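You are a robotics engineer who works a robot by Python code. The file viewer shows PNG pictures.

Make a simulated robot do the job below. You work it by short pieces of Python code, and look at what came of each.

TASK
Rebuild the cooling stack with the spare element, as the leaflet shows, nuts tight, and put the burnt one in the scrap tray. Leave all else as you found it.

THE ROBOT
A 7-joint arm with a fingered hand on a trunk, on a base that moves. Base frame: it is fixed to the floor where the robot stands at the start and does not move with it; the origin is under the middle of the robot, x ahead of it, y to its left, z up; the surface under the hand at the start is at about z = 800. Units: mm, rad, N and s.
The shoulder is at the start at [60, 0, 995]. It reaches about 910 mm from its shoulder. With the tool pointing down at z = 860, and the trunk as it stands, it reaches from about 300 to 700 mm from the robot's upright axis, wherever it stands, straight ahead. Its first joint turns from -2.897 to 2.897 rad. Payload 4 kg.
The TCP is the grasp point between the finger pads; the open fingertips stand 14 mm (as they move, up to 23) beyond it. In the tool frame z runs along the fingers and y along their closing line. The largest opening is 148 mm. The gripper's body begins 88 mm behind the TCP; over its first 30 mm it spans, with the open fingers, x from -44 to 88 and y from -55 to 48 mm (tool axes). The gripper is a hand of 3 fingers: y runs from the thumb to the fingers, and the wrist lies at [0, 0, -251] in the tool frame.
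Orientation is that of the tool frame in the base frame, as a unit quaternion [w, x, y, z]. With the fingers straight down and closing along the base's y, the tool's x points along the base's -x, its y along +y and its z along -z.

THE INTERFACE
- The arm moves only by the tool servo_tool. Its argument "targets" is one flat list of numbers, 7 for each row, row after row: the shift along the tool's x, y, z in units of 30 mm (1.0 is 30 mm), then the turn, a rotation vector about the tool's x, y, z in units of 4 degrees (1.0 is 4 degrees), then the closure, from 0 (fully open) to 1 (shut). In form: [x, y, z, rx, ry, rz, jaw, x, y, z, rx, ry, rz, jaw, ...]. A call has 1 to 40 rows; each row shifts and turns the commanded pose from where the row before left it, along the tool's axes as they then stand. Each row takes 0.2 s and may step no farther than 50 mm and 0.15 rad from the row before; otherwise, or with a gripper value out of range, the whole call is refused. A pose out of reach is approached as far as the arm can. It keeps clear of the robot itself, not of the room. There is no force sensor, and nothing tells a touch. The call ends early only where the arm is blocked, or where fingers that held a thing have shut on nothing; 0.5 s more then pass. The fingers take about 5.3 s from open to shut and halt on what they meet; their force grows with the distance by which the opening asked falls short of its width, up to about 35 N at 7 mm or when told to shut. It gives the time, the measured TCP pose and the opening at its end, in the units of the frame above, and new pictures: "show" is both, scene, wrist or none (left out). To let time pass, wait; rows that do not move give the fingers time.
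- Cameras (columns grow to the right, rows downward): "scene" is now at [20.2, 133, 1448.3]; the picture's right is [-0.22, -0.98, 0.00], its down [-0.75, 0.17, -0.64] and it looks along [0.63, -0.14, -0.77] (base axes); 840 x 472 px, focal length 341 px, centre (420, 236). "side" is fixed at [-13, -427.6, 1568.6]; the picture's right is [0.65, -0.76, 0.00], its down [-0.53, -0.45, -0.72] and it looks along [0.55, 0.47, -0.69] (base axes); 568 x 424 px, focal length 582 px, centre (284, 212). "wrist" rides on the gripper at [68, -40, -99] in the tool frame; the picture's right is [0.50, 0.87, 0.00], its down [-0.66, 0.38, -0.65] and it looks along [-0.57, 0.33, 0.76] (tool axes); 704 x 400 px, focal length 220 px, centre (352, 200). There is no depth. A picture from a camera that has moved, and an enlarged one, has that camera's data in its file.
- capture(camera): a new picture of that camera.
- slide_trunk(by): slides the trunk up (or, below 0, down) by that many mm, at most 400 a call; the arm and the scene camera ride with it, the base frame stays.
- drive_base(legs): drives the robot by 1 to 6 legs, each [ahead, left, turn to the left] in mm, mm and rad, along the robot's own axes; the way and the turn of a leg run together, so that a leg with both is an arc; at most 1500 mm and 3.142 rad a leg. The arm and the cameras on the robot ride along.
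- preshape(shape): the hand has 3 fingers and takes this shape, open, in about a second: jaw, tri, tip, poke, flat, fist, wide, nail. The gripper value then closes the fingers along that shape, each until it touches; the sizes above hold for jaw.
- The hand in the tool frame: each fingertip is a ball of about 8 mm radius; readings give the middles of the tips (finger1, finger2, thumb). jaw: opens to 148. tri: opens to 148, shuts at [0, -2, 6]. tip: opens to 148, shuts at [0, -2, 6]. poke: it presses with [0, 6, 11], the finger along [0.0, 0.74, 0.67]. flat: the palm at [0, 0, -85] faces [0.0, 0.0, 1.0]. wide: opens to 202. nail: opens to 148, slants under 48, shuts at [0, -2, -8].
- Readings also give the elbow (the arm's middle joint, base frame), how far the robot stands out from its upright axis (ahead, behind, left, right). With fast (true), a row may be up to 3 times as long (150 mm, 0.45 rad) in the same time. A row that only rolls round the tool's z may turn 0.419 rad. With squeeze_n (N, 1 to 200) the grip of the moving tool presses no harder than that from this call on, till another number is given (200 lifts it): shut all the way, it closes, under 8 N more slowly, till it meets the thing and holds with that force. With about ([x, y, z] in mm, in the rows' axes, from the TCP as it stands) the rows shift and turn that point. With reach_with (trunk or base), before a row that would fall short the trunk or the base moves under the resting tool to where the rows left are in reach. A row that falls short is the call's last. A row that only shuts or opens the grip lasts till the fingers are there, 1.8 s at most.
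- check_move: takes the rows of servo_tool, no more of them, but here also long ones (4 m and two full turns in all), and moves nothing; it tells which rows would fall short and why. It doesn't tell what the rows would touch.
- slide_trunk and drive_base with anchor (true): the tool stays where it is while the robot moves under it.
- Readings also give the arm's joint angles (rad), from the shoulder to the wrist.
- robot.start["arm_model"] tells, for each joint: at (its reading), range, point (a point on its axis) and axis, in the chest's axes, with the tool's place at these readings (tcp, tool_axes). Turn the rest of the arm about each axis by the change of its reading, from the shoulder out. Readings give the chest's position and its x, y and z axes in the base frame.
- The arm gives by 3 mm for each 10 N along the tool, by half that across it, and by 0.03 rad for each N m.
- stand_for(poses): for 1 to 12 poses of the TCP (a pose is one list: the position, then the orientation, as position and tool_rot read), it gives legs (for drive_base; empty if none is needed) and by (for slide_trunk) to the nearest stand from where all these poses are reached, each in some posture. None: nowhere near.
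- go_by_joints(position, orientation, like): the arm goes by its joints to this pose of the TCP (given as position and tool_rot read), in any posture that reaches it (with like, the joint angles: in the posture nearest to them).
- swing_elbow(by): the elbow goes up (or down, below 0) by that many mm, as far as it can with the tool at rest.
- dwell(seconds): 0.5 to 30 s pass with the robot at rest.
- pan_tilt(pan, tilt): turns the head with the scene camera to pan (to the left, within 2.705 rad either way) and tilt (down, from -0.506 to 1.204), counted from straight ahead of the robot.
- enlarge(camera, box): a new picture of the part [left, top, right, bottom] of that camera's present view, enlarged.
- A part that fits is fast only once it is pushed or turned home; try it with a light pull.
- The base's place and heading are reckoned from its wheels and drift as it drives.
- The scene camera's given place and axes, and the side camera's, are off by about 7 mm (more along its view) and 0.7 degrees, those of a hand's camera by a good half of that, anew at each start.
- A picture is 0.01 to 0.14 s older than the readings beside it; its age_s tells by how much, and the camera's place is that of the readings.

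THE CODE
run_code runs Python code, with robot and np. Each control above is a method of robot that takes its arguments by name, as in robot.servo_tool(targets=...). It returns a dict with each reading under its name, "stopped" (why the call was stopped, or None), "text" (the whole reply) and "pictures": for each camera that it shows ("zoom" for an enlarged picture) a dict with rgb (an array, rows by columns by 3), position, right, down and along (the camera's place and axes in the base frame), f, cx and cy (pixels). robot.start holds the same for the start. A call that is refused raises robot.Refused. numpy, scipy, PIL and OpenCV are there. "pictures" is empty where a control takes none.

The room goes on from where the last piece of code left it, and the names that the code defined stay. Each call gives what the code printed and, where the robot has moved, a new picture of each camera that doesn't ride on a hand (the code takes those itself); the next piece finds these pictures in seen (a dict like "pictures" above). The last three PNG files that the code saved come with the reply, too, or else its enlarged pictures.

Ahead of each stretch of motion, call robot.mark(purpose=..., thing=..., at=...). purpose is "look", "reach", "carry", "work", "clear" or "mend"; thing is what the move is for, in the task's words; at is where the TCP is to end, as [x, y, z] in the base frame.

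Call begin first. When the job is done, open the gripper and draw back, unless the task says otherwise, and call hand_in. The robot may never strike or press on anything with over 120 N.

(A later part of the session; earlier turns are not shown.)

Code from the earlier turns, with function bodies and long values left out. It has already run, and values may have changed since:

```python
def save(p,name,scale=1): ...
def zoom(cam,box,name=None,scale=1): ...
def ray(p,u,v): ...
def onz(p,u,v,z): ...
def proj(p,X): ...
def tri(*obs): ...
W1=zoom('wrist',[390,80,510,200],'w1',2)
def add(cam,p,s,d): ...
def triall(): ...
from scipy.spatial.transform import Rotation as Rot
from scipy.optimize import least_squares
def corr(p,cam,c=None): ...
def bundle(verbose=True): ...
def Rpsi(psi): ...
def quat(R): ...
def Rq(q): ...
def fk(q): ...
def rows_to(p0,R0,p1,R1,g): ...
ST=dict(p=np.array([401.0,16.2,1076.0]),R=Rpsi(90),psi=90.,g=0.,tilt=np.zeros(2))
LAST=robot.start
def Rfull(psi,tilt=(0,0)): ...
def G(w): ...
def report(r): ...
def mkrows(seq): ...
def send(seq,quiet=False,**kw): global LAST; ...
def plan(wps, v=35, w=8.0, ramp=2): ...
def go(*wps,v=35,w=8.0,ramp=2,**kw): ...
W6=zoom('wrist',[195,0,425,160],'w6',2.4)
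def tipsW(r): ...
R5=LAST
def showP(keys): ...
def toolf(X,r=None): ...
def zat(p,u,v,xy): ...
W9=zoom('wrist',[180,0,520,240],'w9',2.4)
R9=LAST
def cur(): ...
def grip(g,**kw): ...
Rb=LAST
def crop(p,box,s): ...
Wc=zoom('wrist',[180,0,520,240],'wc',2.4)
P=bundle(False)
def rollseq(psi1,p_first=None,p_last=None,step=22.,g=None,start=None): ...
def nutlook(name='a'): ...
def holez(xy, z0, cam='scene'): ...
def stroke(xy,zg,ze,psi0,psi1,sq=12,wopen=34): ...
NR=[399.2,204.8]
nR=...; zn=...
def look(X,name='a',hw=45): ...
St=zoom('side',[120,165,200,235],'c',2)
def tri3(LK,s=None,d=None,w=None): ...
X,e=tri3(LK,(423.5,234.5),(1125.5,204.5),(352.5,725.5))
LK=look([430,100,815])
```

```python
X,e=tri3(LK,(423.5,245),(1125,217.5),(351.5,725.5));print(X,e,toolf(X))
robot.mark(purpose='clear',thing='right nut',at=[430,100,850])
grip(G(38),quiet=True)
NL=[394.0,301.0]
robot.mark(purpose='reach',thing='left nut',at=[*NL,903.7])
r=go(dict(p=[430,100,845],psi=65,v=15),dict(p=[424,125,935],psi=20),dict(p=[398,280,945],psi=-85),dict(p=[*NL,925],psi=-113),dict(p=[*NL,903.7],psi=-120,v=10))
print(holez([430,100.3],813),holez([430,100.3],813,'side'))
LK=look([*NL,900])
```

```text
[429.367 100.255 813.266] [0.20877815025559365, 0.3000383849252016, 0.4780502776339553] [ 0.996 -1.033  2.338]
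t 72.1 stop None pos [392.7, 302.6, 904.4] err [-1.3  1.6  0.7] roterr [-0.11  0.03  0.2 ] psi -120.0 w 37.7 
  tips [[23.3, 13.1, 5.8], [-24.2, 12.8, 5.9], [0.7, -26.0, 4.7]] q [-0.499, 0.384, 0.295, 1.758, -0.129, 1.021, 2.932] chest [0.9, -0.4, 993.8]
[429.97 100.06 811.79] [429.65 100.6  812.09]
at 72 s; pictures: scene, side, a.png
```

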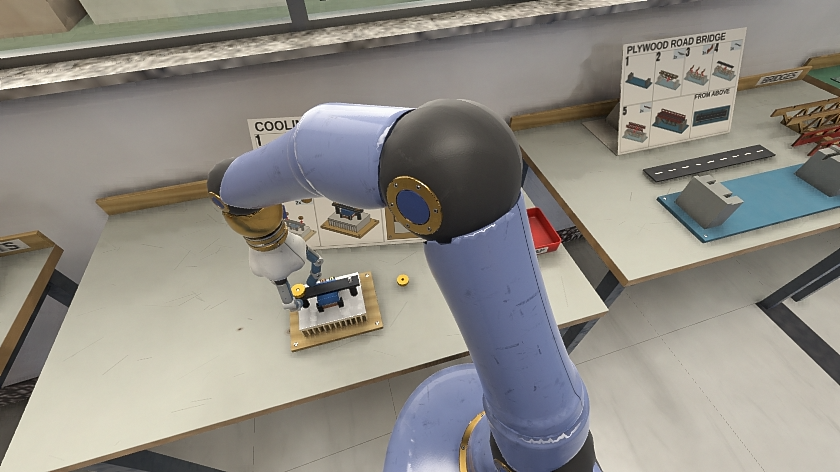

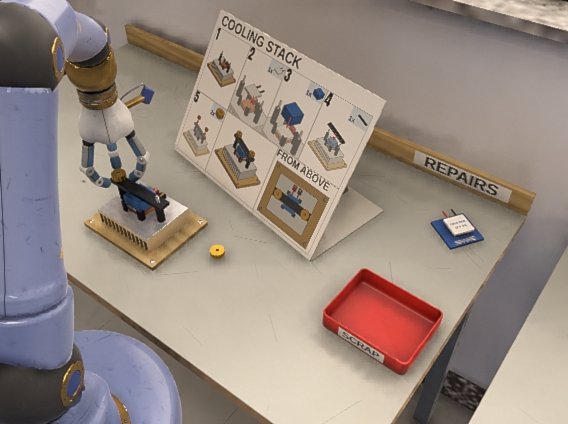

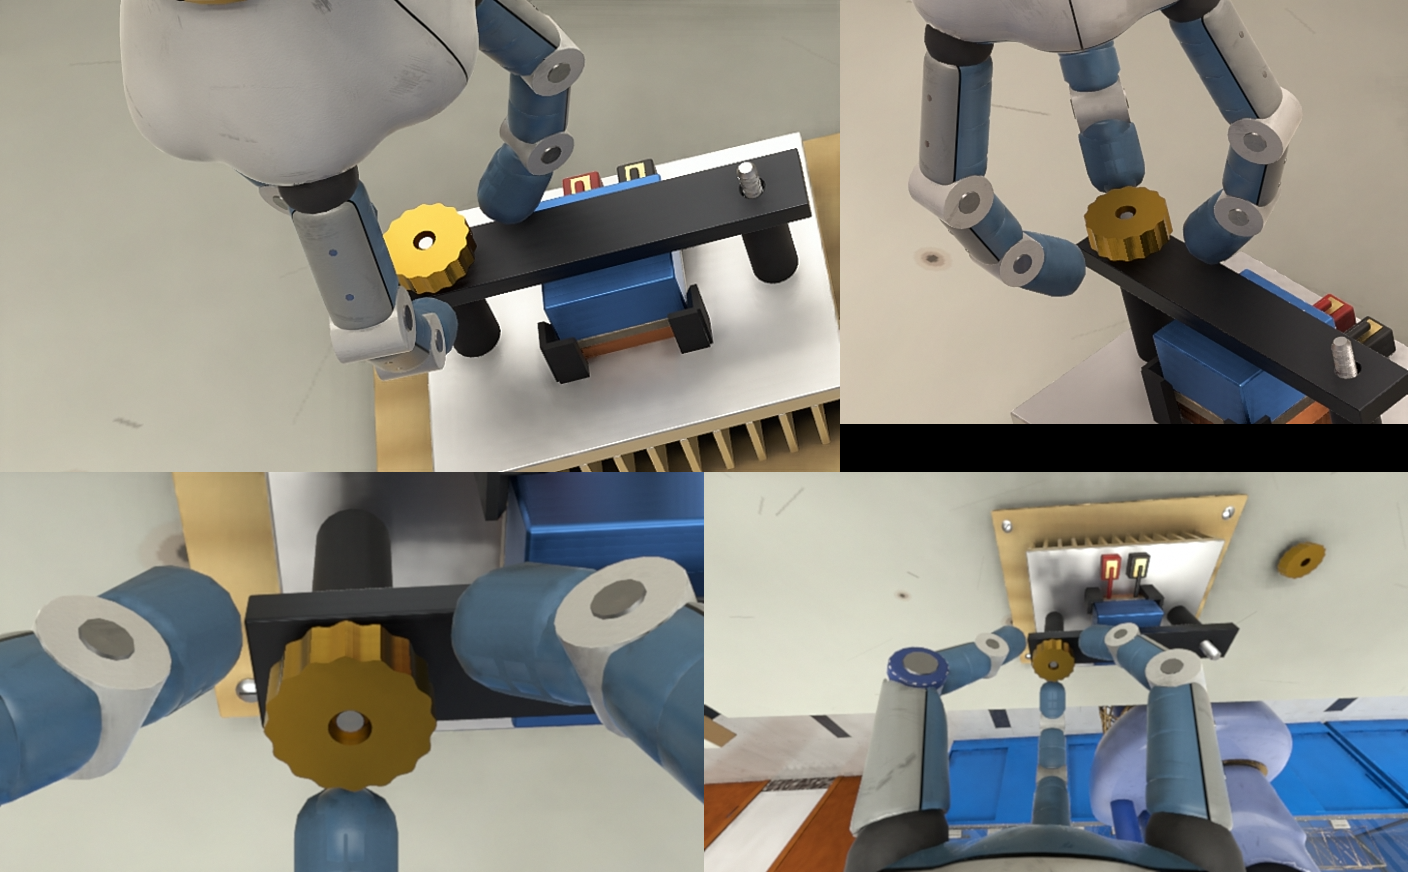

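```python
BODY=zoom('wrist',[330,190,704,400],'b',2)
robot.mark(purpose='work',thing='left nut',at=[*NL,911])
grip(1,squeeze_n=20,quiet=True)
s=cur();S=[]
for i in range(3):
    s=s.copy();s[3]+=8;s[2]+=.2;S.append(s)
send(S+rollseq(220,start=s,p_last=[*NL,905.2]))
h=holez(P['nutL'],902.5);print(1,h);zn=902.5
for k in range(2,6):
    zg=zn+2.2
    stroke(NL,zg,zg+(3.2 if k==5 else 1.5),-119,221)
    h=holez(P['nutL'],zn+1.5);print('stroke',k,h)
    zn+=.97
    if h is not None and abs(h[2]-zn)>1.2: break
LK=look([*NL,905])
```

```text
t 77.8 stop None pos [393.8, 302.1, 904.4] err [-0.2  1.1 -0.8] roterr [0.   0.   0.31] psi 220.0 w 20.2 
  tips [[16.2, 8.5, 6.2], [-14.8, 9.2, 5.3], [0.1, -16.2, 5.3]] q [0.194, 0.963, 1.508, 1.758, -0.979, 1.415, -2.347] chest [-0.6, 0.3, 994.4]
1 [393.54 300.96 902.49]
t 84.1 stop None pos [393.3, 300.7, 904.2] err [-0.7 -0.3 -0.5] roterr [ 0.11 -0.03  0.15] psi -119.0 w 21.8 
  tips [[16.1, 8.5, 4.4], [-16.0, 8.5, 6.5], [-0.2, -16.7, 5.1]] q [-0.49, 0.384, 0.304, 1.756, -0.129, 1.021, 2.916] chest [0.4, 0.3, 994.0]
t 87.9 stop None pos [395.3, 300.0, 906.0] err [ 1.3 -1.  -0.2] roterr [ 0.11 -0.3   0.07] psi 221.0 w 20.2 
  tips [[14.9, 9.0, 6.5], [-16.0, 8.5, 6.5], [-0.2, -15.4, 4.9]] q [0.197, 0.96, 1.513, 1.758, -0.977, 1.417, -2.365] chest [0.4, 0.5, 993.9]
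stroke 2 [393.5  301.04 903.44]
t 94.0 stop None pos [393.0, 301.4, 904.1] err [-1.   0.4 -1.6] roterr [0.28 0.16 0.18] psi -119.0 w 22.6 
  tips [[15.9, 9.1, 5.3], [-16.0, 8.5, 6.5], [-0.2, -16.6, 4.2]] q [-0.497, 0.382, 0.293, 1.754, -0.12, 1.023, 2.908] chest [0.3, 0.4, 994.4]
t 97.9 stop None pos [394.2, 301.2, 906.9] err [ 0.2  0.2 -0.3] roterr [ 0.1  -0.05  0.23] psi 221.0 w 21.0 
  tips [[14.7, 8.8, 5.9], [-16.0, 8.5, 6.5], [-0.2, -16.6, 4.2]] q [0.197, 0.948, 1.503, 1.754, -0.962, 1.408, -2.377] chest [0.5, 0.5, 994.3]
stroke 3 [393.5  301.04 904.26]
t 104.0 stop None pos [395.4, 301.2, 906.0] err [ 1.4  0.2 -0.6] roterr [ 0.03  0.11 -0.07] psi -119.0 w 21.0 
  tips [[14.5, 9.7, 5.5], [-16.0, 8.5, 6.5], [-0.2, -16.6, 4.2]] q [-0.501, 0.38, 0.29, 1.754, -0.122, 1.026, 2.911] chest [0.4, 0.3, 993.7]
t 108.0 stop None pos [394.5, 300.2, 906.7] err [ 0.5 -0.8 -1.4] roterr [-0.21  0.1   0.23] psi 221.0 w 21.2 
  tips [[14.5, 9.7, 5.5], [-16.0, 8.5, 6.5], [-0.2, -16.6, 4.2]] q [0.195, 0.958, 1.511, 1.752, -0.97, 1.422, -2.37] chest [0.7, 0.4, 994.2]
stroke 4 [393.55 300.93 905.25]
t 114.1 stop None pos [393.6, 301.7, 907.1] err [-0.4  0.7 -0.5] roterr [0.17 0.19 0.4 ] psi -119.0 w 21.7 
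  tips [[15.6, 9.0, 6.1], [-16.4, 7.5, 5.2], [-0.2, -16.6, 4.2]] q [-0.499, 0.38, 0.291, 1.754, -0.12, 1.026, 2.904] chest [-0.3, 1.4, 994.3]
t 118.0 stop None pos [395.9, 301.1, 911.0] err [1.9 0.1 0.2] roterr [ 0.01 -0.26  0.43] psi 221.0 w 21.5 
  tips [[15.6, 9.0, 6.1], [-15.1, 8.0, 6.6], [-0.2, -16.6, 4.2]] q [0.197, 0.949, 1.517, 1.749, -0.965, 1.422, -2.375] chest [0.8, 0.1, 994.8]
stroke 5 [393.68 300.61 908.98]
at 118 s; pictures: scene, side, b.png, a.png
```

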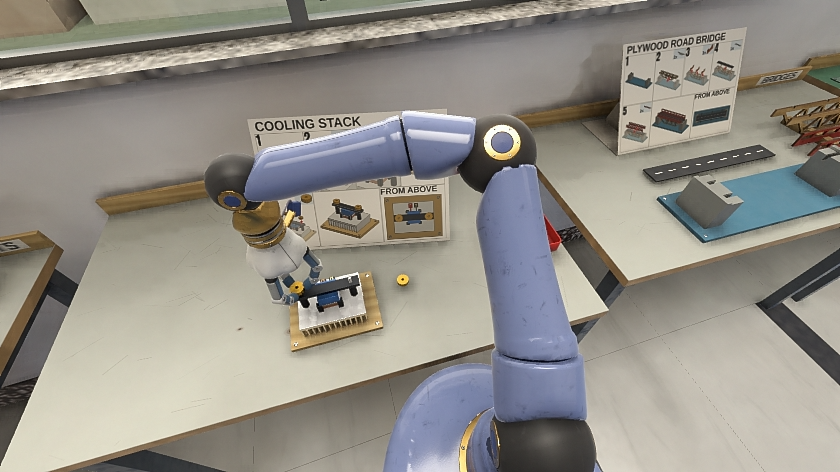

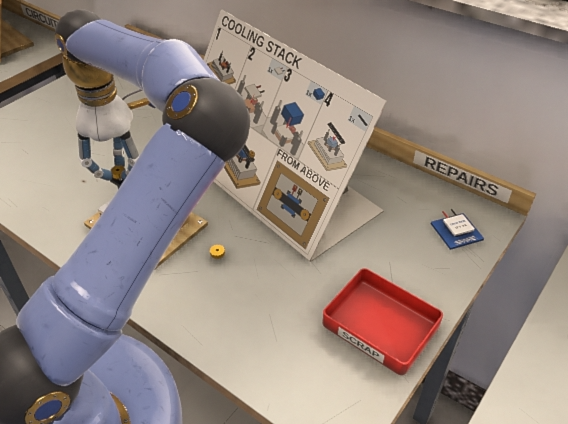

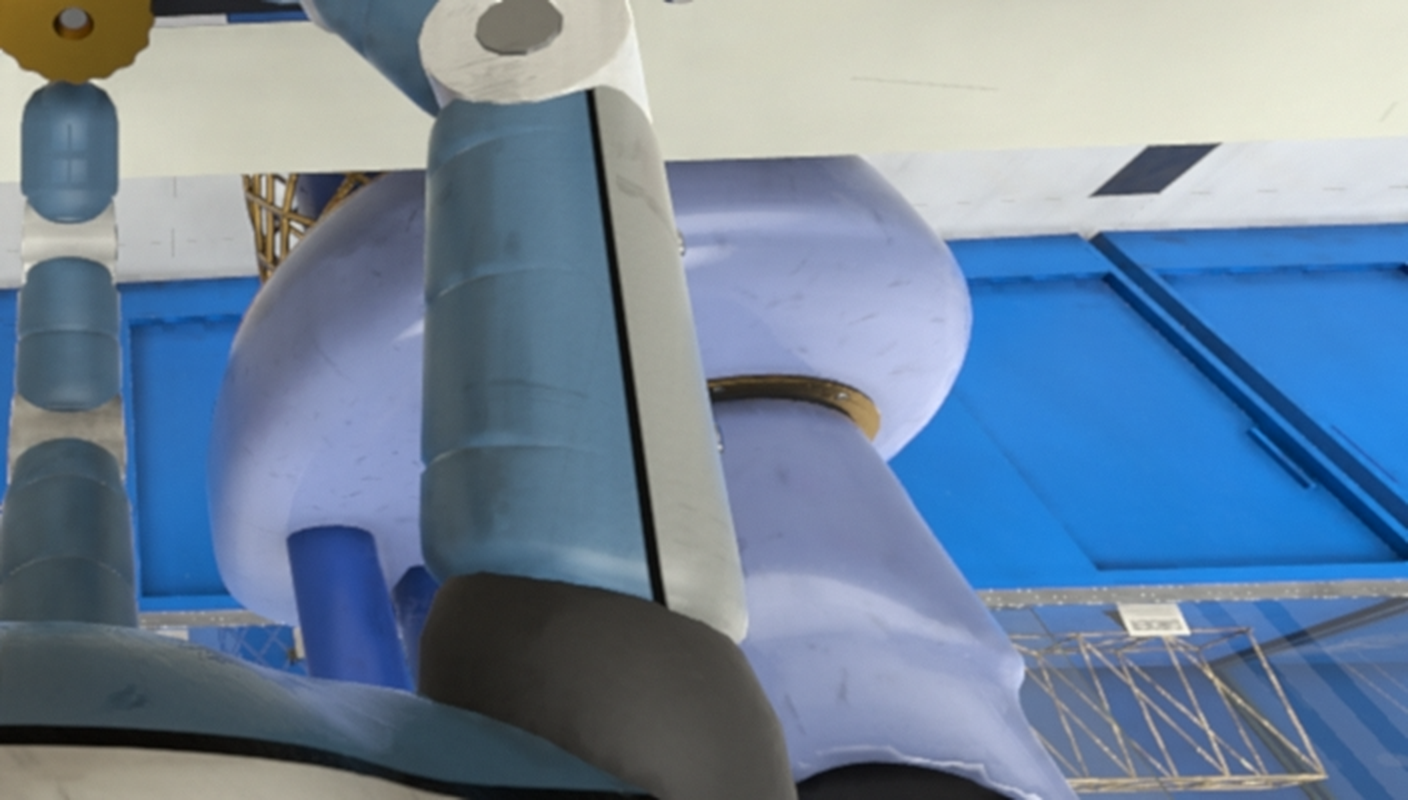

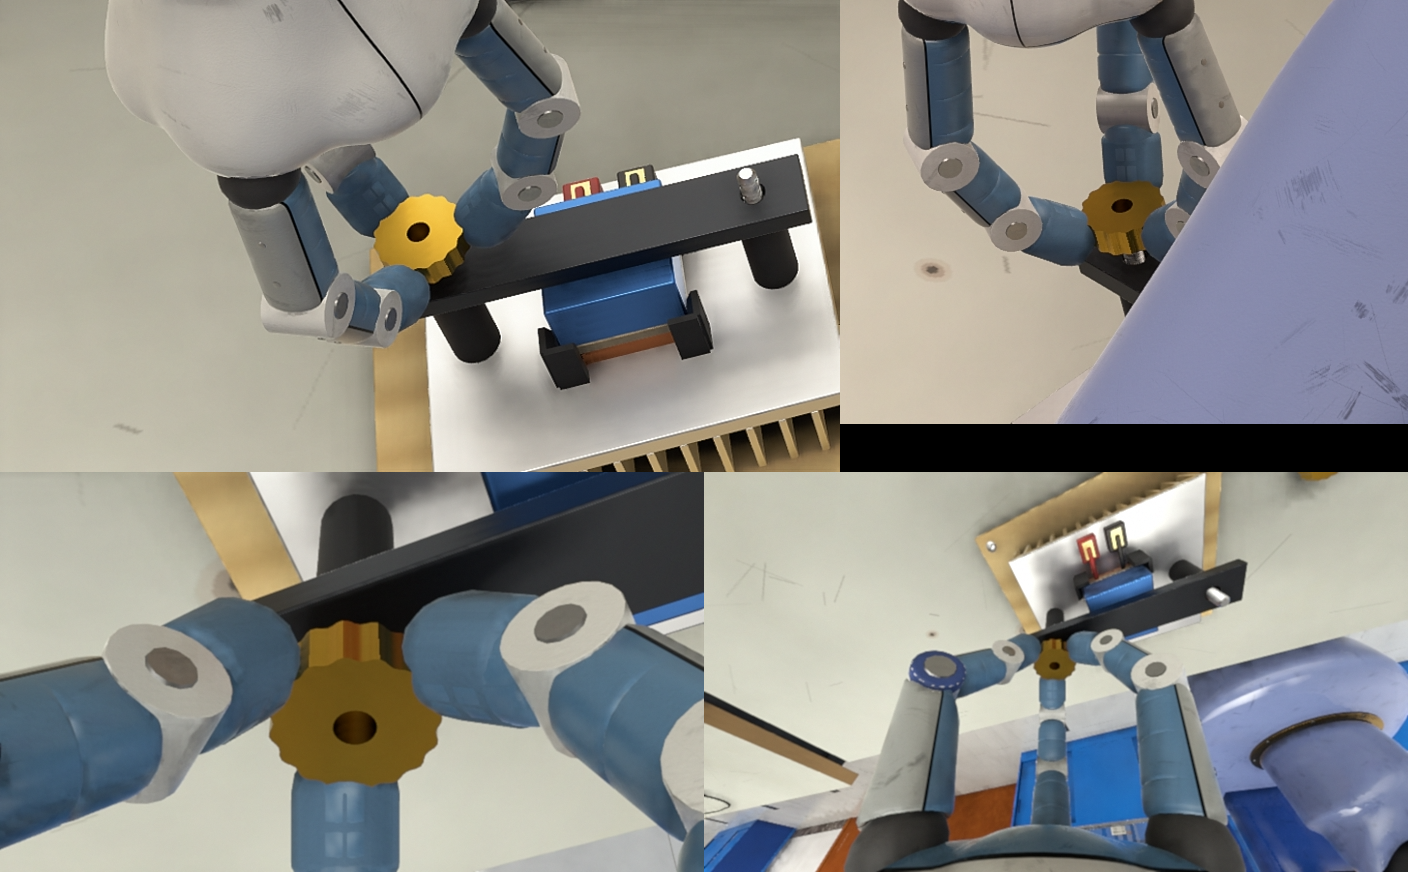

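```python
robot.mark(purpose='carry',thing='left nut',at=[390,410,815.3])
r=go(dict(p=[*NL,928],v=7),dict(p=[392,360,935],psi=185),dict(p=[390,410,880],psi=140),dict(p=[390,410,824],psi=112,v=16),dict(p=[390,410,815.3],psi=110,v=4))
LK=look([390,410,815],'b')
robot.mark(purpose='clear',thing='left nut',at=[390,410,850])
grip(G(38),quiet=True)
YAW=3.05;ex=np.array([np.cos(np.radians(YAW)),np.sin(np.radians(YAW)),0]);ey=np.array([-ex[1],ex[0],0]);C=np.array([396.3,252.8,0])
def SF(a,b,z): return C+a*ex+b*ey+[0,0,z]
def toS(X): d=np.array(X)-C;return np.array([d@ex,d@ey,d[2]])
robot.mark(purpose='reach',thing='clamp bar',at=SF(6,0,893).tolist())
r=go(dict(p=[390,410,845],psi=105,v=15),dict(p=[392,385,930],psi=70),dict(p=SF(6,15,940),psi=12,g=G(48)),dict(p=SF(6,0,912),psi=YAW,v=14))
W10=zoom('wrist',[180,0,520,240],'w10',2.4);R10=LAST
LK=look(SF(0,0,887))
```

```text
t 123.2 stop None pos [392.0, 411.4, 816.2] err [2.  1.4 0.9] roterr [0.09 0.13 0.51] psi 110.0 w 21.1 
  tips [[16.5, 9.0, 5.2], [-15.3, 9.4, 6.0], [-0.2, -16.6, 4.2]] q [-0.312, 0.92, 0.942, 1.504, -0.791, 1.129, -0.513] chest [0.9, 0.1, 994.7]
t 129.2 stop None pos [402.5, 253.6, 912.7] err [0.2 0.5 0.7] roterr [-0.17  0.16  0.35] psi 3.0 w 44.9 
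  tips [[27.1, 16.2, 6.6], [-26.9, 16.2, 5.9], [0.1, -30.5, 5.9]] q [-0.051, 0.372, 0.719, 1.834, -0.279, 1.042, 0.822] chest [0.8, 0.0, 994.5]
at 129 s; pictures: scene, side, b.png, w10.png, a.png
```

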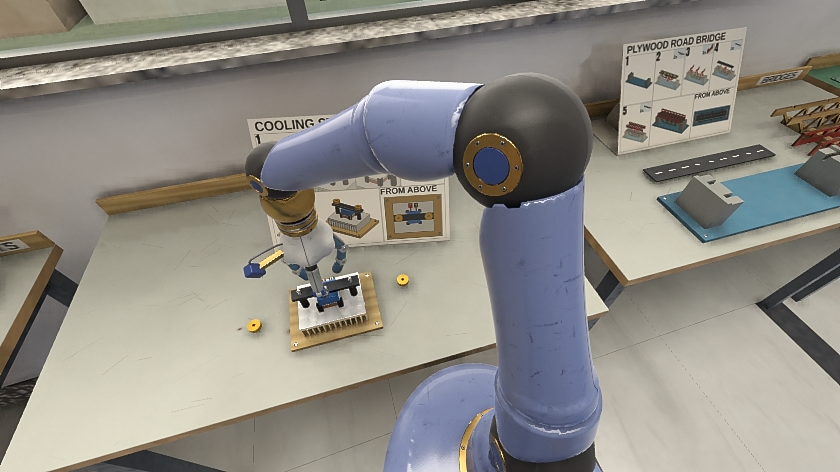

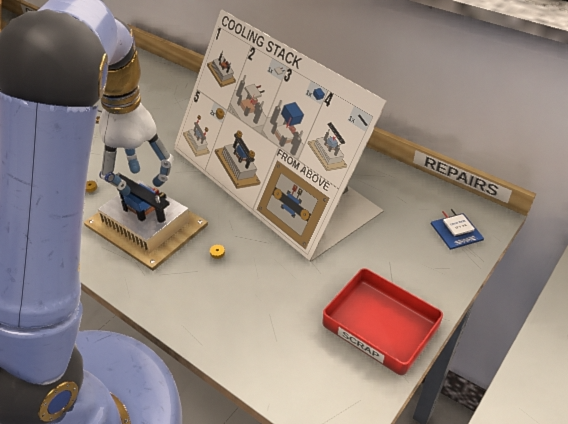

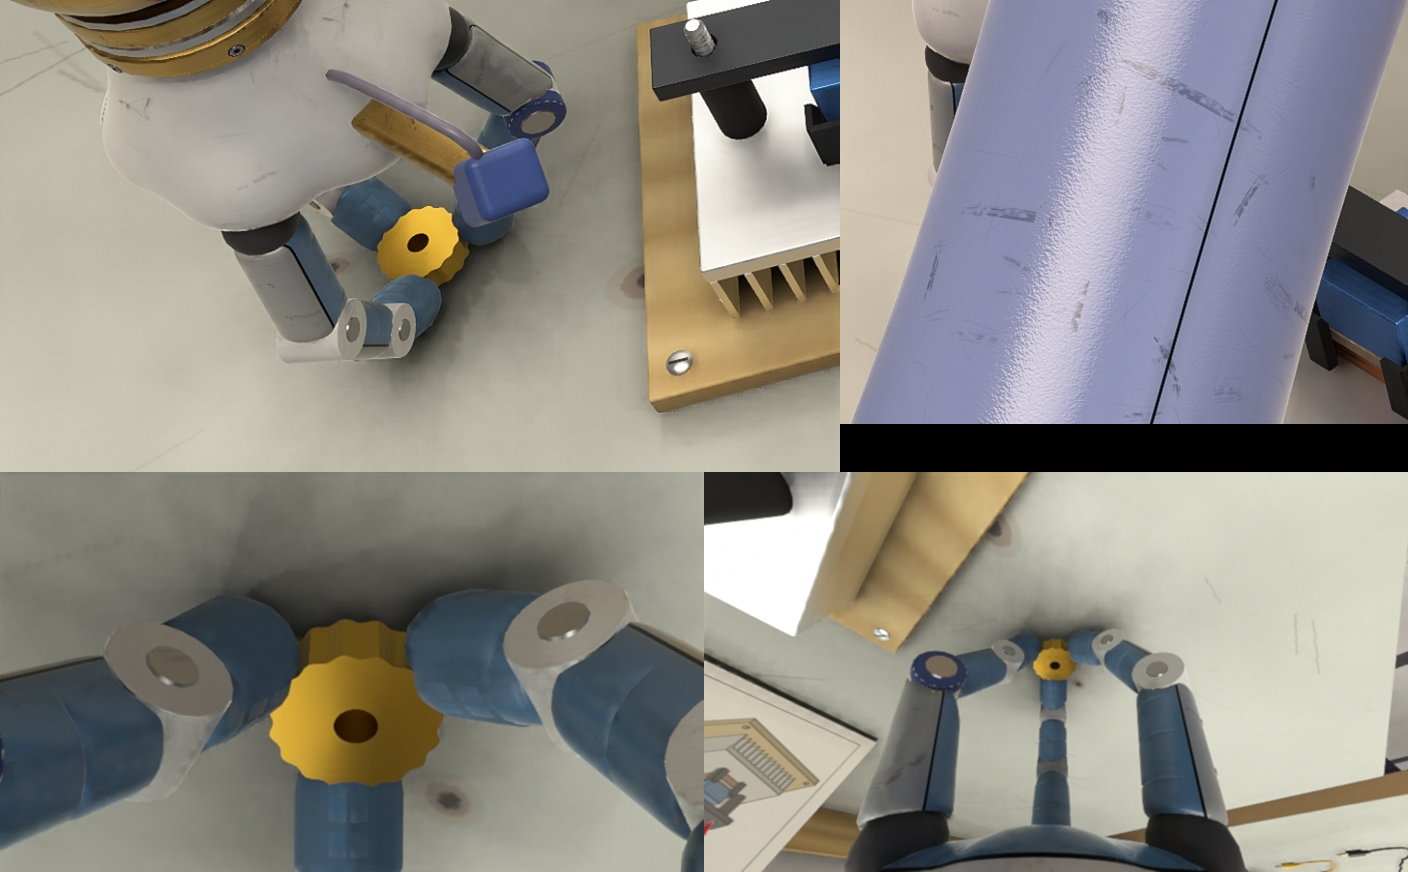

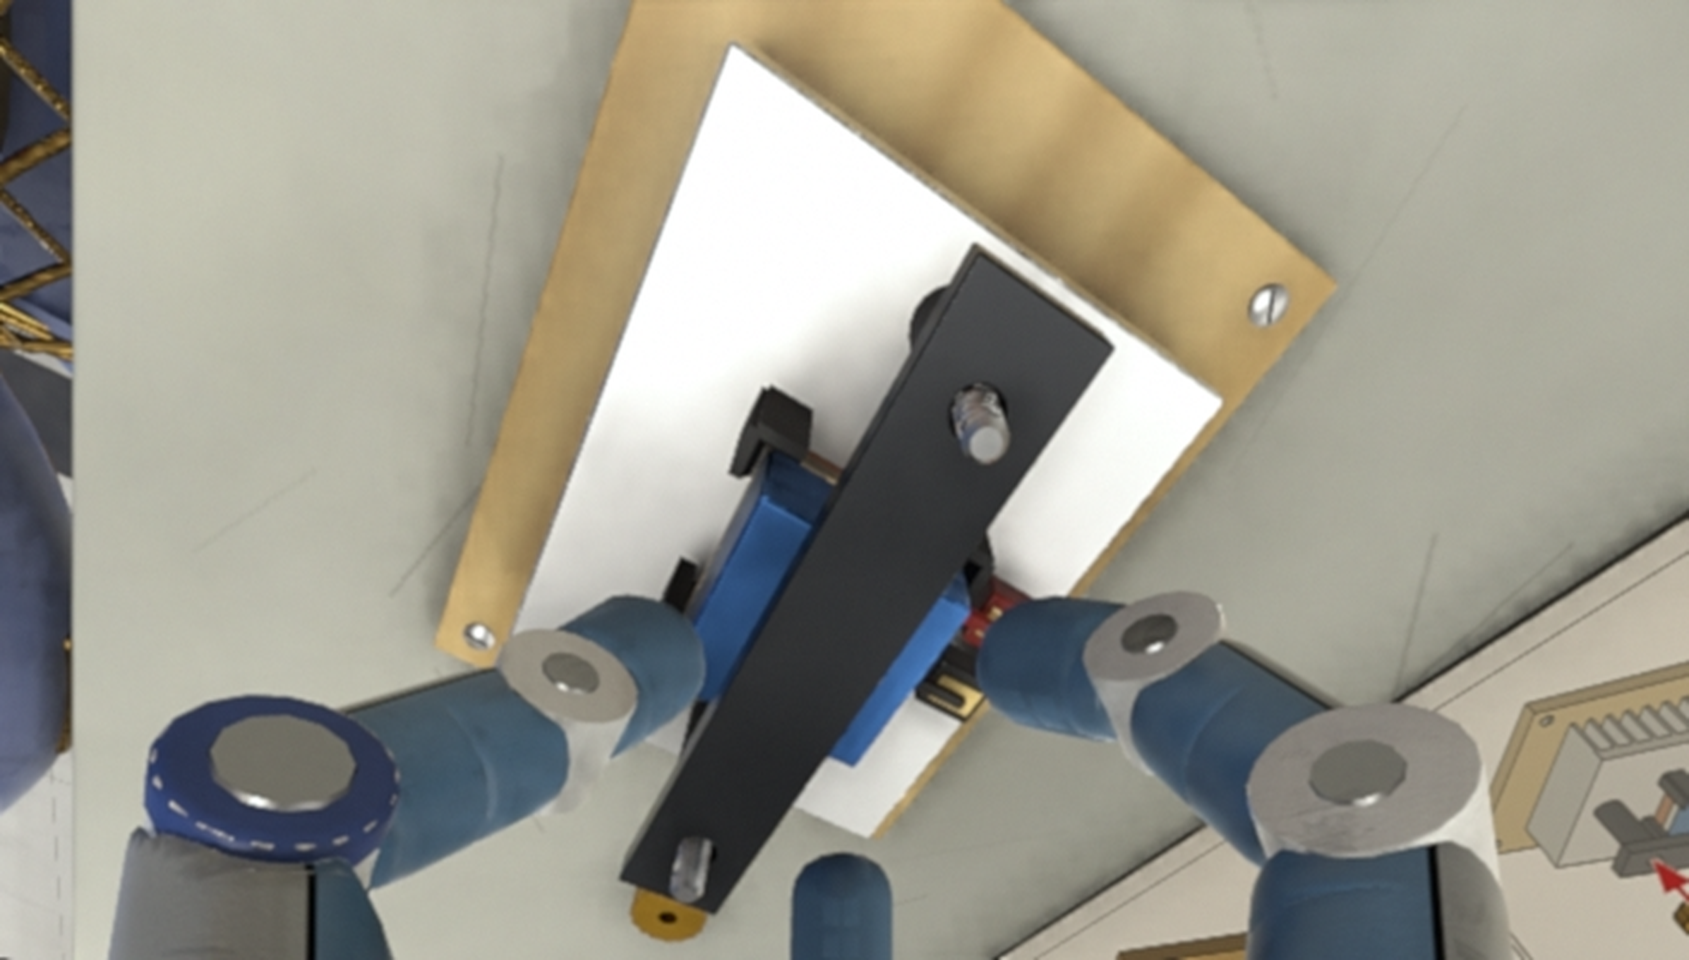

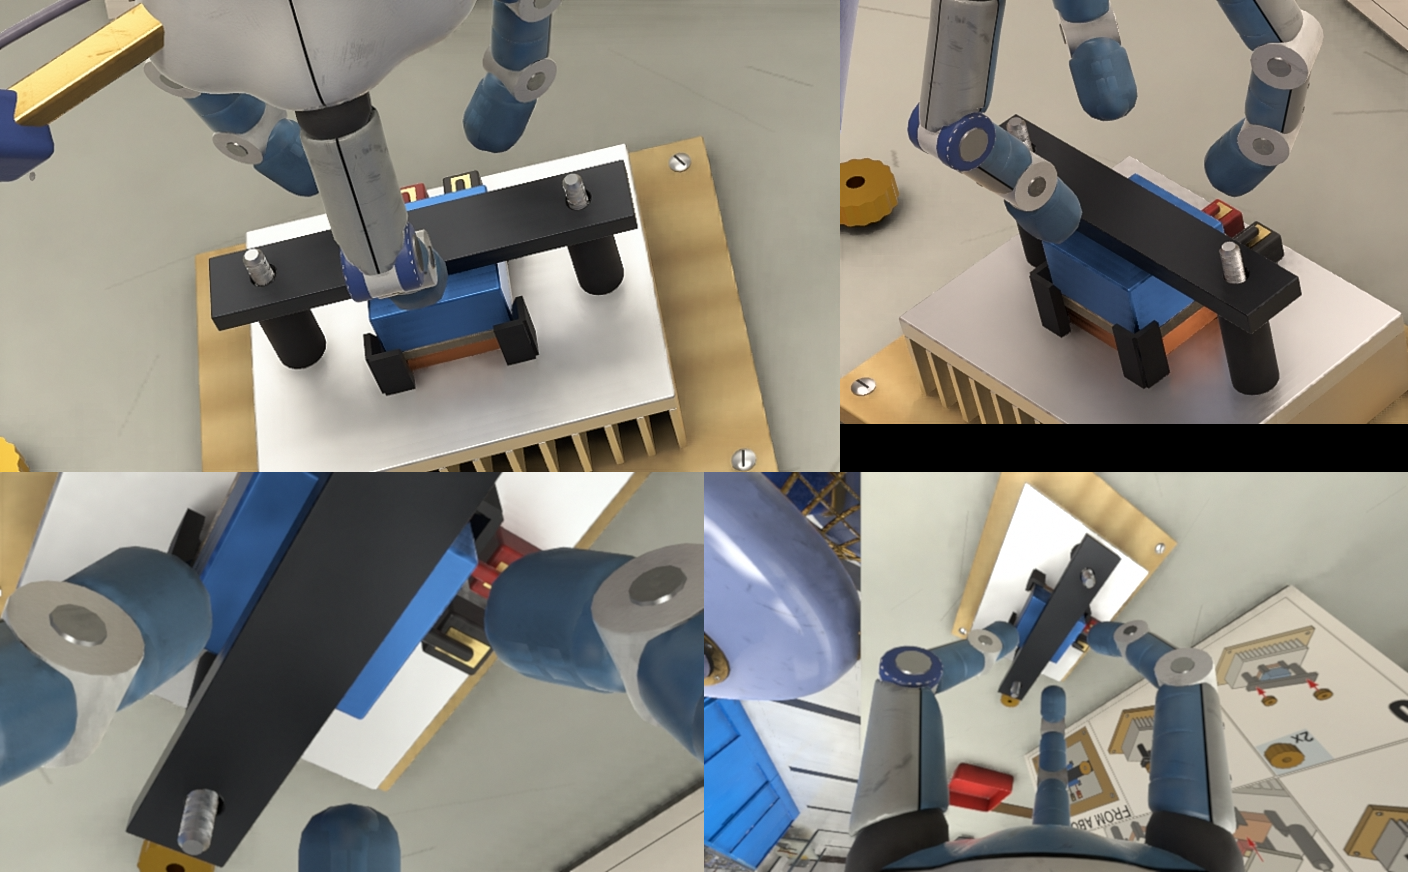

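```python
c=corr(W10,'wrist')
for n,uv,z in [('barFL',(982,252),887),('barBL',(1113,349),887),('barFR',(621,878),887),('barBR',(715,915),887),('studL',(987,444),900.3),('hsFL',(734,44),842.3),('hsBL',(1222,402),842.3),('hsBR',(869,837),842.3),('blkFL',(764,496),878.8),('blkBL',(971,604),878.8),('blkBR',(851,766),878.8)]:
    print(n,toS(onz(c,uv[0]/2.4,uv[1]/2.4,z)).round(1))
for k in ['nutL','nutR','hsFL','hsFR','hsBR','hsBL','blkFL','blkFR']: print(k,toS(P[k]).round(1))
zoom('scene',[225,300,285,350],'a',1);zoom('side',[65,165,115,205],'b',1.5)
BODY2=zoom('wrist',[0,0,300,250],'c',2)
```

```text
barFL [ -9.   65.6 887. ]
barBL [ 12.4  65.4 887. ]
barFR [ -8.1 -62.5 887. ]
barBR [ 13.4 -63.  887. ]
studL [  1.4  49.8 900.3]
hsFL [-48.2  65.5 842.3]
hsBL [ 51.5  65.5 842.3]
hsBR [ 51.9 -62.  842.3]
blkFL [-17.7  21.  878.8]
blkBL [ 21.1  22.2 878.8]
blkBR [ 21.2 -18.6 878.8]
nutL [ -0.2  48.1 901.3]
nutR [ -0.1 -48.2 901.3]
hsFL [-49.7  63.7 842.3]
hsFR [-49.5 -63.6 842.4]
hsBR [ 49.6 -63.7 842.4]
hsBL [ 49.6  63.8 842.1]
blkFL [-19.3  19.5 878.5]
blkFR [-19.2 -19.5 879.2]
at 129 s; pictures: a.png, b.png, c.png
```

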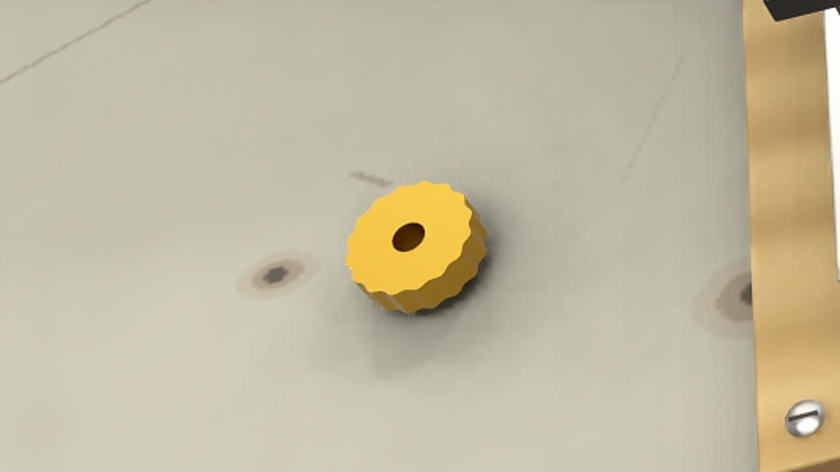

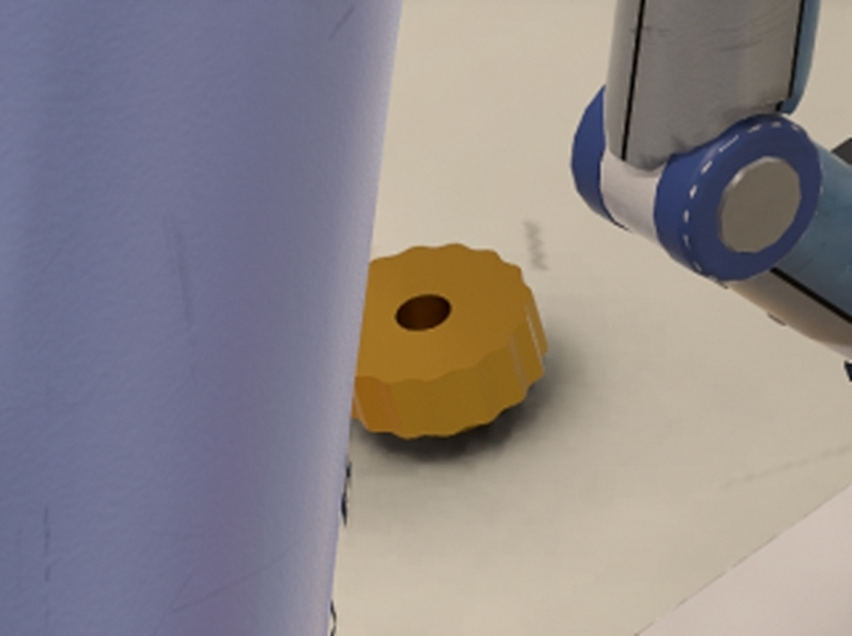

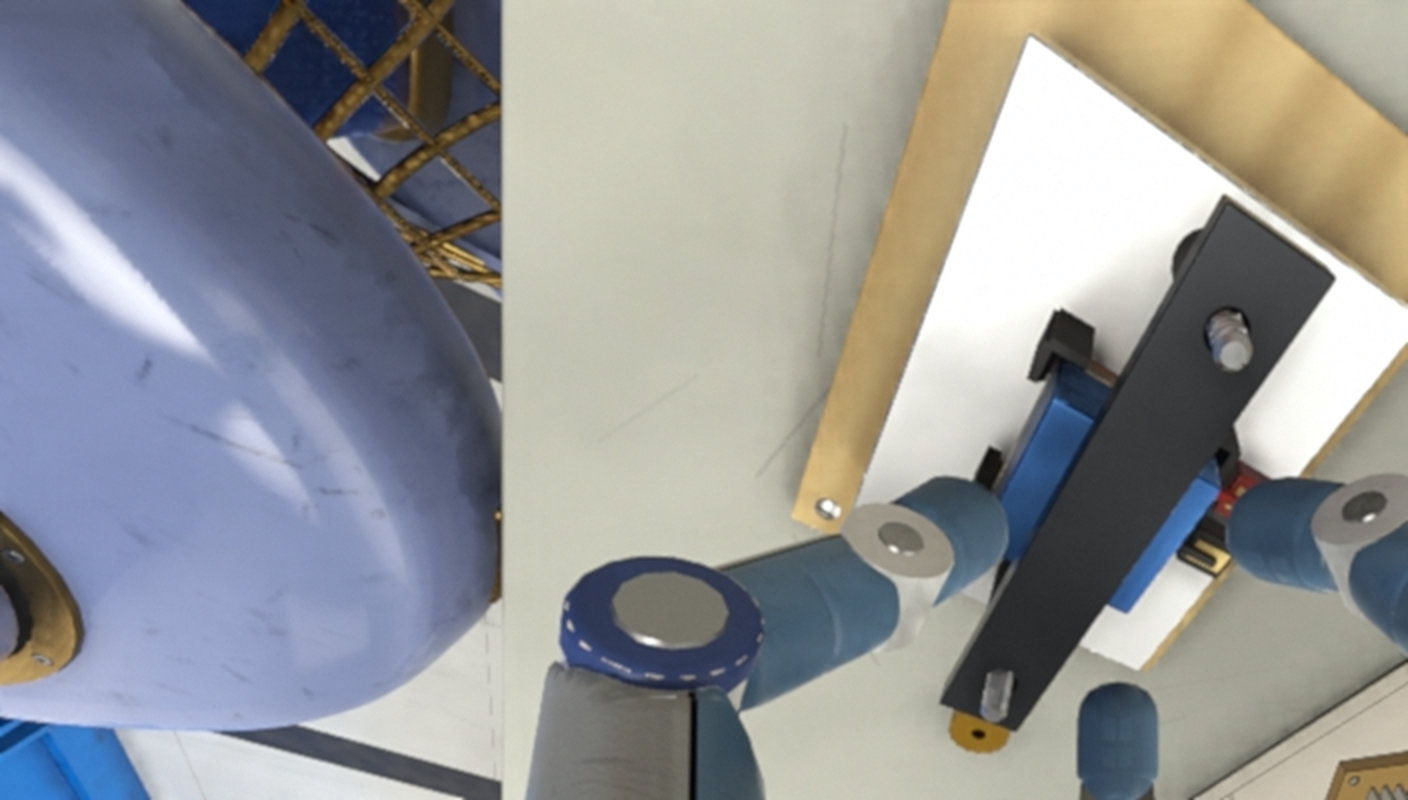

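```python
def camM(c): return np.stack([c['right'],c['down'],c['along']],1)
hs=[]
for p,r in [(W1,robot.start),(W6,R5),(W9,R9),(Wc,Rb),(W10,R10)]:
    c=corr(p,'wrist');R=Rq(r['tool_rot']);hs.append((R.T@(c['position']-r['position']),R.T@camM(c)));print(hs[-1][0],Rot.from_matrix(hs[-1][1]).as_rotvec(degrees=True))
HEp=np.mean([h[0] for h in hs],0);HER=Rot.from_matrix([h[1] for h in hs]).mean().as_matrix()
def tcam(p):
    q=dict(p);q['position']=HEp;q['right'],q['down'],q['along']=HER.T;return q
print('nut in hand',[onz(tcam(LK[2]),352,253.5,z) for z in (1.5,2.5,3.5)])
MS=dict(hsFL=(-49.6,63.7,842.3),hsFR=(-49.6,-63.7,842.3),hsBL=(49.6,63.7,842.3),hsBR=(49.6,-63.7,842.3),studL=(0,48.15,900.3),studR=(0,-48.15,900.3))
for k in ['scFL','scFR','scBR','bFL','bFR','bBR']: print(k,toS(P[k]))
a=np.mean([np.abs(toS(P[k])) for k in ['scFL','scFR','scBR']],0);b=np.mean([np.abs(toS(P[k])) for k in ['bFL','bFR','bBR']],0)
for k,s in dict(FL=(-1,1,1),FR=(-1,-1,1),BL=(1,1,1),BR=(1,-1,1)).items(): MS['sc'+k]=tuple(a*s);MS['b'+k]=tuple(b*s)
def pnp(p,s,d):
    X=np.array([SF(*MS[k]) for k in d]);uv=np.array(list(d.values()))/s;c0=corr(p,'wrist')
    f=lambda x:np.r_[(proj(corr(c0,None,x),X)-uv).ravel()/.5,x[:3]/5,x[3:]/.005]
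    o=least_squares(f,np.zeros(6));c=corr(c0,None,o.x);R=camM(c)@HER.T;t=c['position']-R@HEp
    print('pnp res',np.abs(o.fun[:-6]).max().round(1),'TCP(S)',toS(t).round(1),'cmd(S)',toS(ST['p']).round(1),'roterr',np.degrees(Rot.from_matrix(R@ST['R'].T).as_rotvec()).round(2))
    return c,t,R
c,t,R=pnp(W10,2.4,dict(studL=(987,444),hsFL=(734,44),hsBL=(1222,402),hsBR=(869,837),scBL=(1268,304),scFR=(480,636),bBL=(1337,286),bFR=(436,645)))
for n,uv,z in [('barFL',(982,252),887),('barBL',(1113,349),887),('barFR',(621,878),887),('barBR',(715,915),887)]:
    print(n,toS(onz(c,uv[0]/2.4,uv[1]/2.4,z)).round(1))
```

```text
[  73.853  -40.076 -101.219] [-36.727 -21.471  57.219]
[ 73.215 -39.166 -99.999] [-36.708 -21.35   57.405]
[ 73.499 -38.983 -99.628] [-36.791 -21.452  57.32 ]
[ 73.074 -40.367 -99.939] [-36.673 -21.357  57.328]
[  73.767  -38.111 -101.622] [-36.626 -21.192  57.394]
nut in hand [array([1.491, 0.527, 1.5  ]), array([0.785, 0.918, 2.5  ]), array([0.079, 1.309, 3.5  ])]
scFL [-60.428  80.273 809.408]
scFR [-59.992 -80.259 809.392]
scBR [ 60.338 -80.203 809.405]
bFL [-69.947  90.07  807.636]
bFR [-69.631 -90.27  807.63 ]
bBR [ 69.879 -90.    807.641]
pnp res 2.2 TCP(S) [  6.1  -0.6 913.3] cmd(S) [  6.  -0. 912.] roterr [-0.12  0.26  0.22]
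barFL [-10.4  63.8 887. ]
barBL [ 10.9  63.6 887. ]
barFR [ -9.7 -64.1 887. ]
barBR [ 11.7 -64.6 887. ]
at 129 s; pictures: none, as the robot has not moved
```

```python
HEp=HEp-np.array([.5,.6,0])
robot.mark(purpose='reach',thing='clamp bar',at=SF(5.8,-.2,892.5).tolist())
go(dict(p=SF(5.8,-.2,892.5),psi=YAW+.1),v=8,ramp=1)
grip(G(24),squeeze_n=12)
W11=zoom('wrist',[180,0,520,280],'w11',2.4)
LK=look(SF(0,0,887))
```

```text
t 130.4 stop None pos [403.3, 252.7, 892.6] err [ 1.2 -0.2  0.1] roterr [-0.17  0.16  0.25] psi 3.1 w 44.9 
  tips [[27.1, 16.2, 6.6], [-26.9, 16.2, 5.9], [0.1, -30.5, 5.9]] q [-0.066, 0.401, 0.702, 1.862, -0.305, 0.991, 0.84] chest [0.8, 0.0, 994.5]
t 131.5 stop None pos [401.7, 253.4, 894.4] err [-0.4  0.5  1.9] roterr [-0.17  0.16  0.25] psi 3.1 w 33.5 
  tips [[22.0, 13.3, 6.0], [-22.3, 14.3, 5.9], [0.3, -25.0, 6.1]] q [-0.066, 0.4, 0.702, 1.862, -0.304, 0.993, 0.838] chest [0.7, -0.1, 994.5]
at 131 s; pictures: scene, side, w11.png, a.png
```

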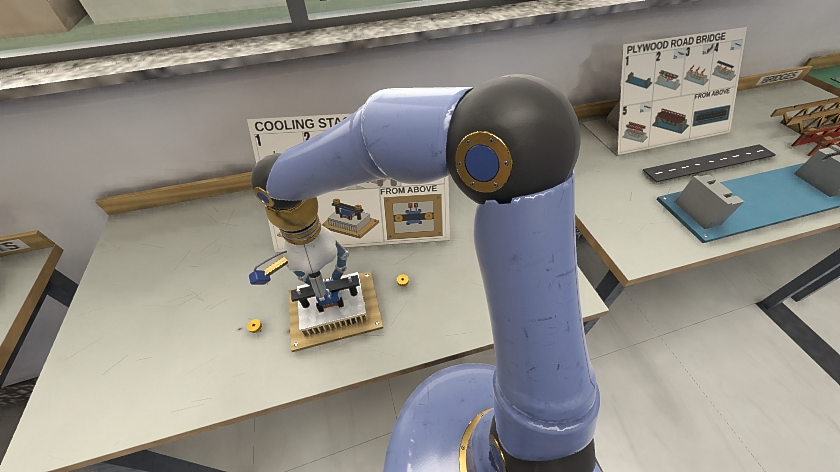

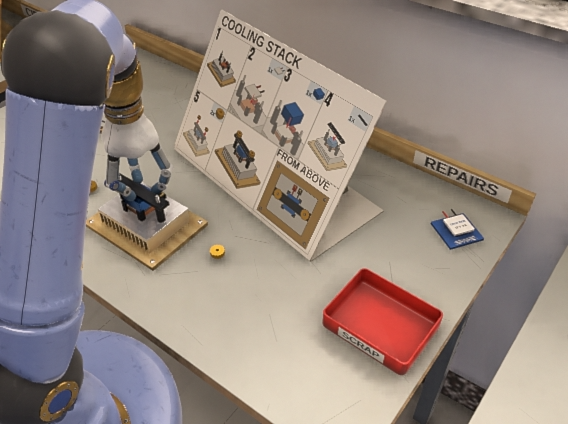

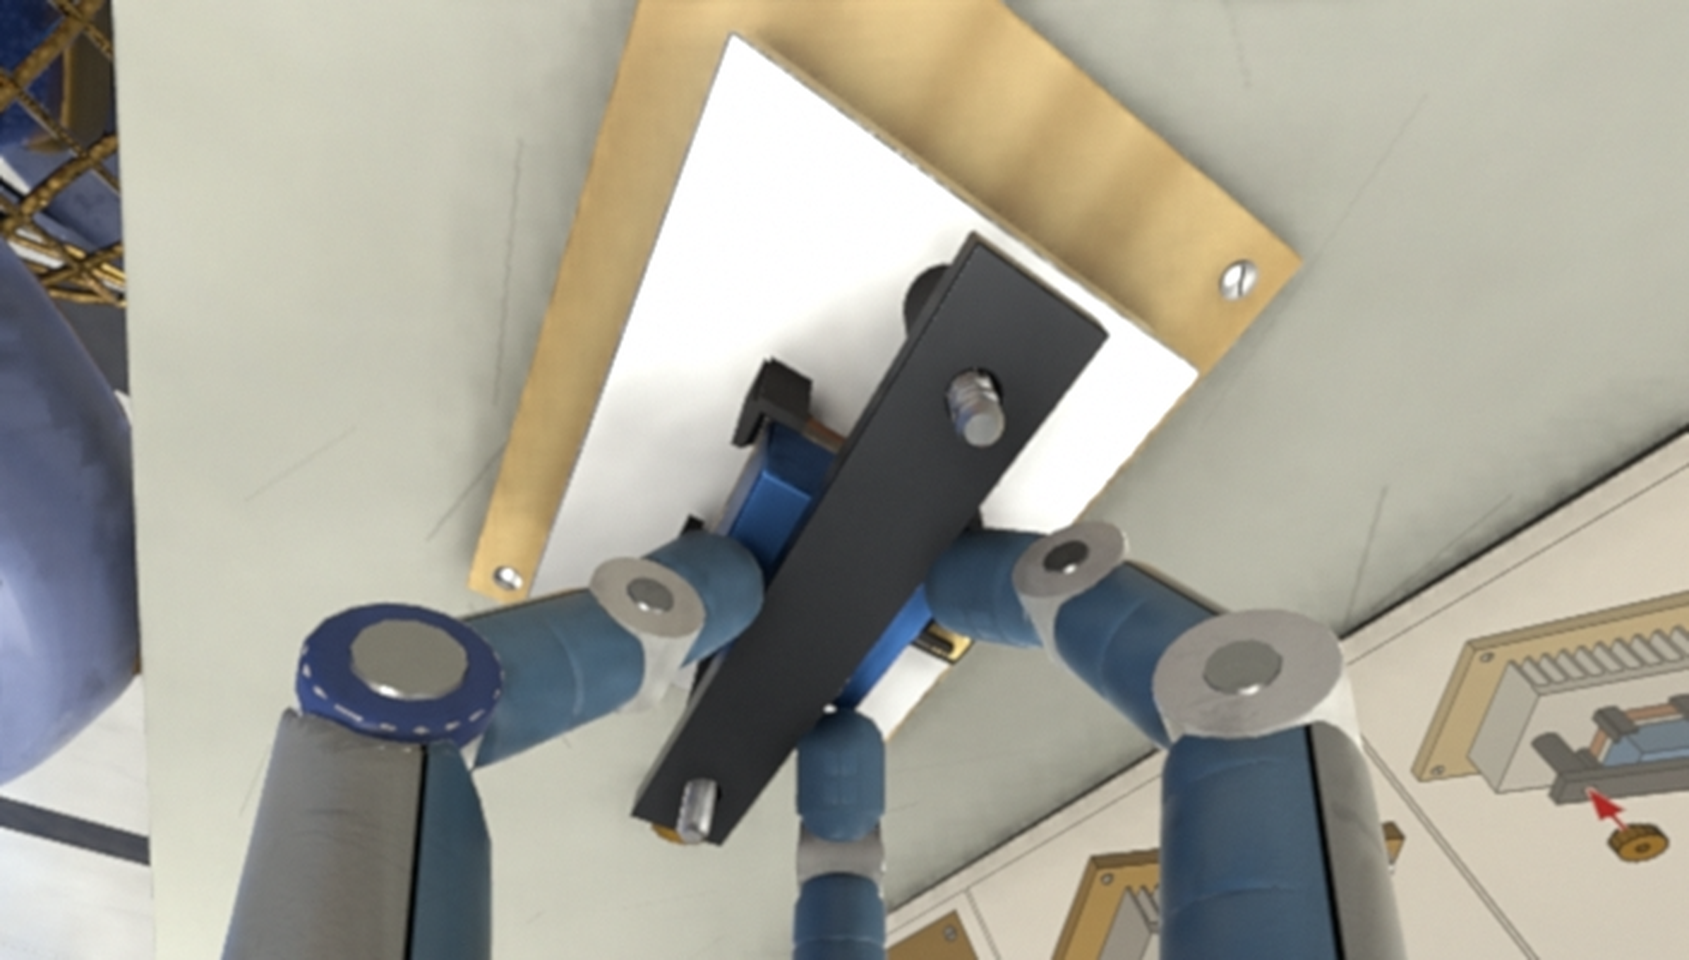

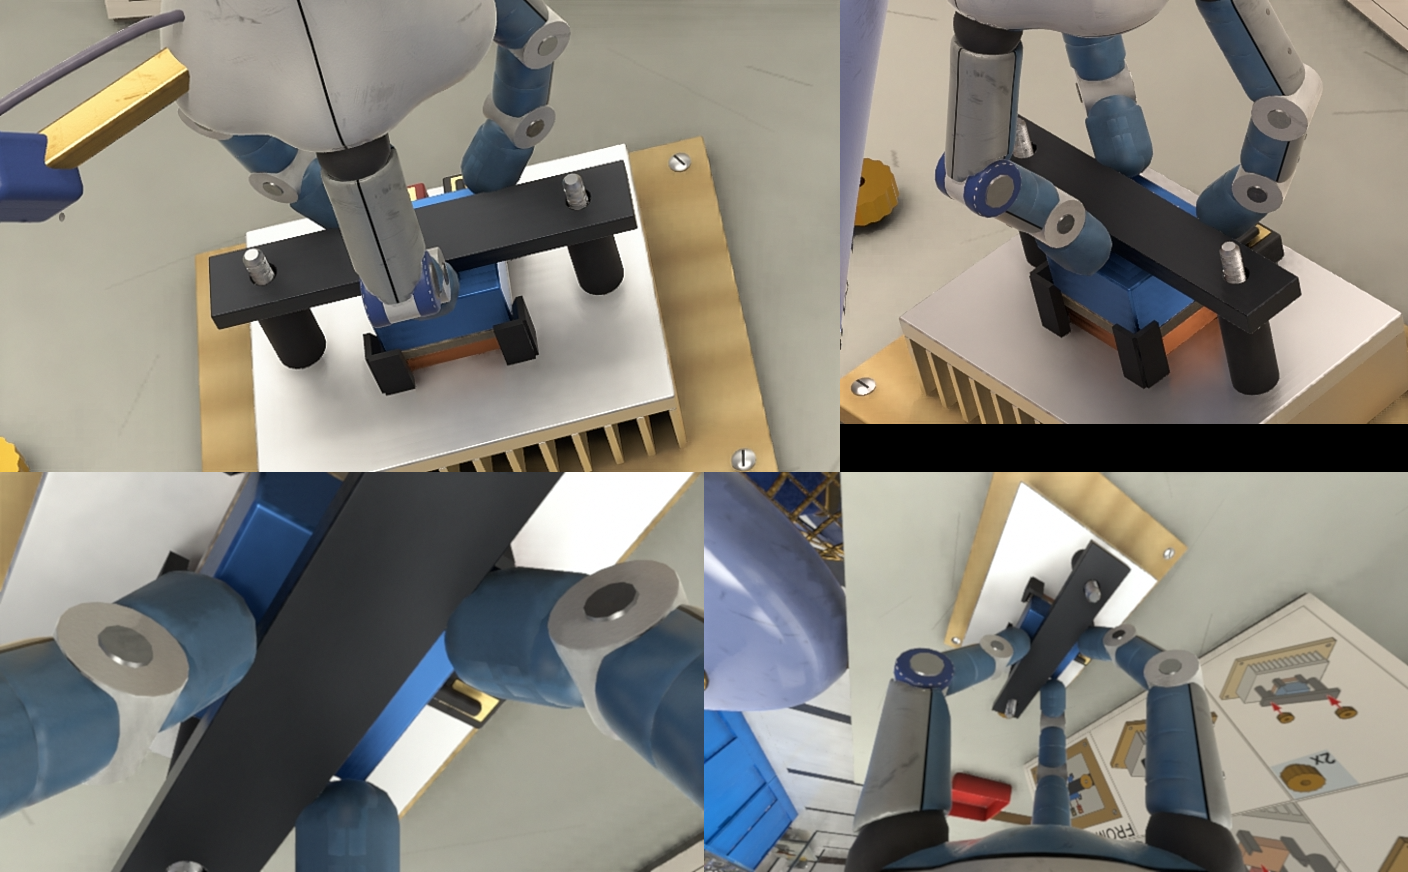

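```python
c,t,R=pnp(W11,2.4,dict(studL=(981,426),hsFL=(734,34),hsBL=(1200,373),scBL=(1238,281),scFR=(509,577),bBL=(1304,264),bFR=(469,585)))
def bar_in_tool(p,s,d,zt):
    Q={k:onz(tcam(p),u/s,v/s,zt) for k,(u,v) in d.items()}
    for k in Q: print(k,Q[k].round(1))
    return Q
d=dict(FL=(982,246),BL=(1109,335),FR=(631,815),BR=(719,847))
for n,uv in d.items(): print(n,toS(onz(c,uv[0]/2.4,uv[1]/2.4,887)).round(1))
BAR0=bar_in_tool(W11,2.4,d,t[2]-887)
robot.mark(purpose='carry',thing='clamp bar',at=[405,0,813.5])
go(dict(p=SF(5.8,-.2,920)),v=6,ramp=2)
W12=zoom('wrist',[180,0,520,280],'w12',2.4)
LK=look(SF(0,0,900))
```

```text
pnp res 1.7 TCP(S) [  7.5  -0.5 893.9] cmd(S) [  5.8  -0.2 892.5] roterr [0.02 0.61 0.26]
FL [ -9.2  63.4 887. ]
BL [ 11.7  63.6 887. ]
FR [ -9.6 -64.6 887. ]
BR [ 11.6 -65.  887. ]
FL [ 64.  -16.3   6.9]
BL [64.1  4.7  6.9]
FR [-63.9 -17.5   6.9]
BR [-64.6   3.9   6.9]
t 133.8 stop None pos [401.5, 251.0, 919.7] err [-0.6 -1.9 -0.3] roterr [-0.08  0.08  0.25] psi 3.1 w 33.5 
  tips [[22.0, 13.3, 6.0], [-22.3, 14.3, 5.9], [0.3, -25.0, 6.1]] q [-0.049, 0.358, 0.716, 1.827, -0.265, 1.056, 0.808] chest [0.9, 0.0, 994.5]
at 134 s; pictures: scene, side, w12.png, a.png
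```

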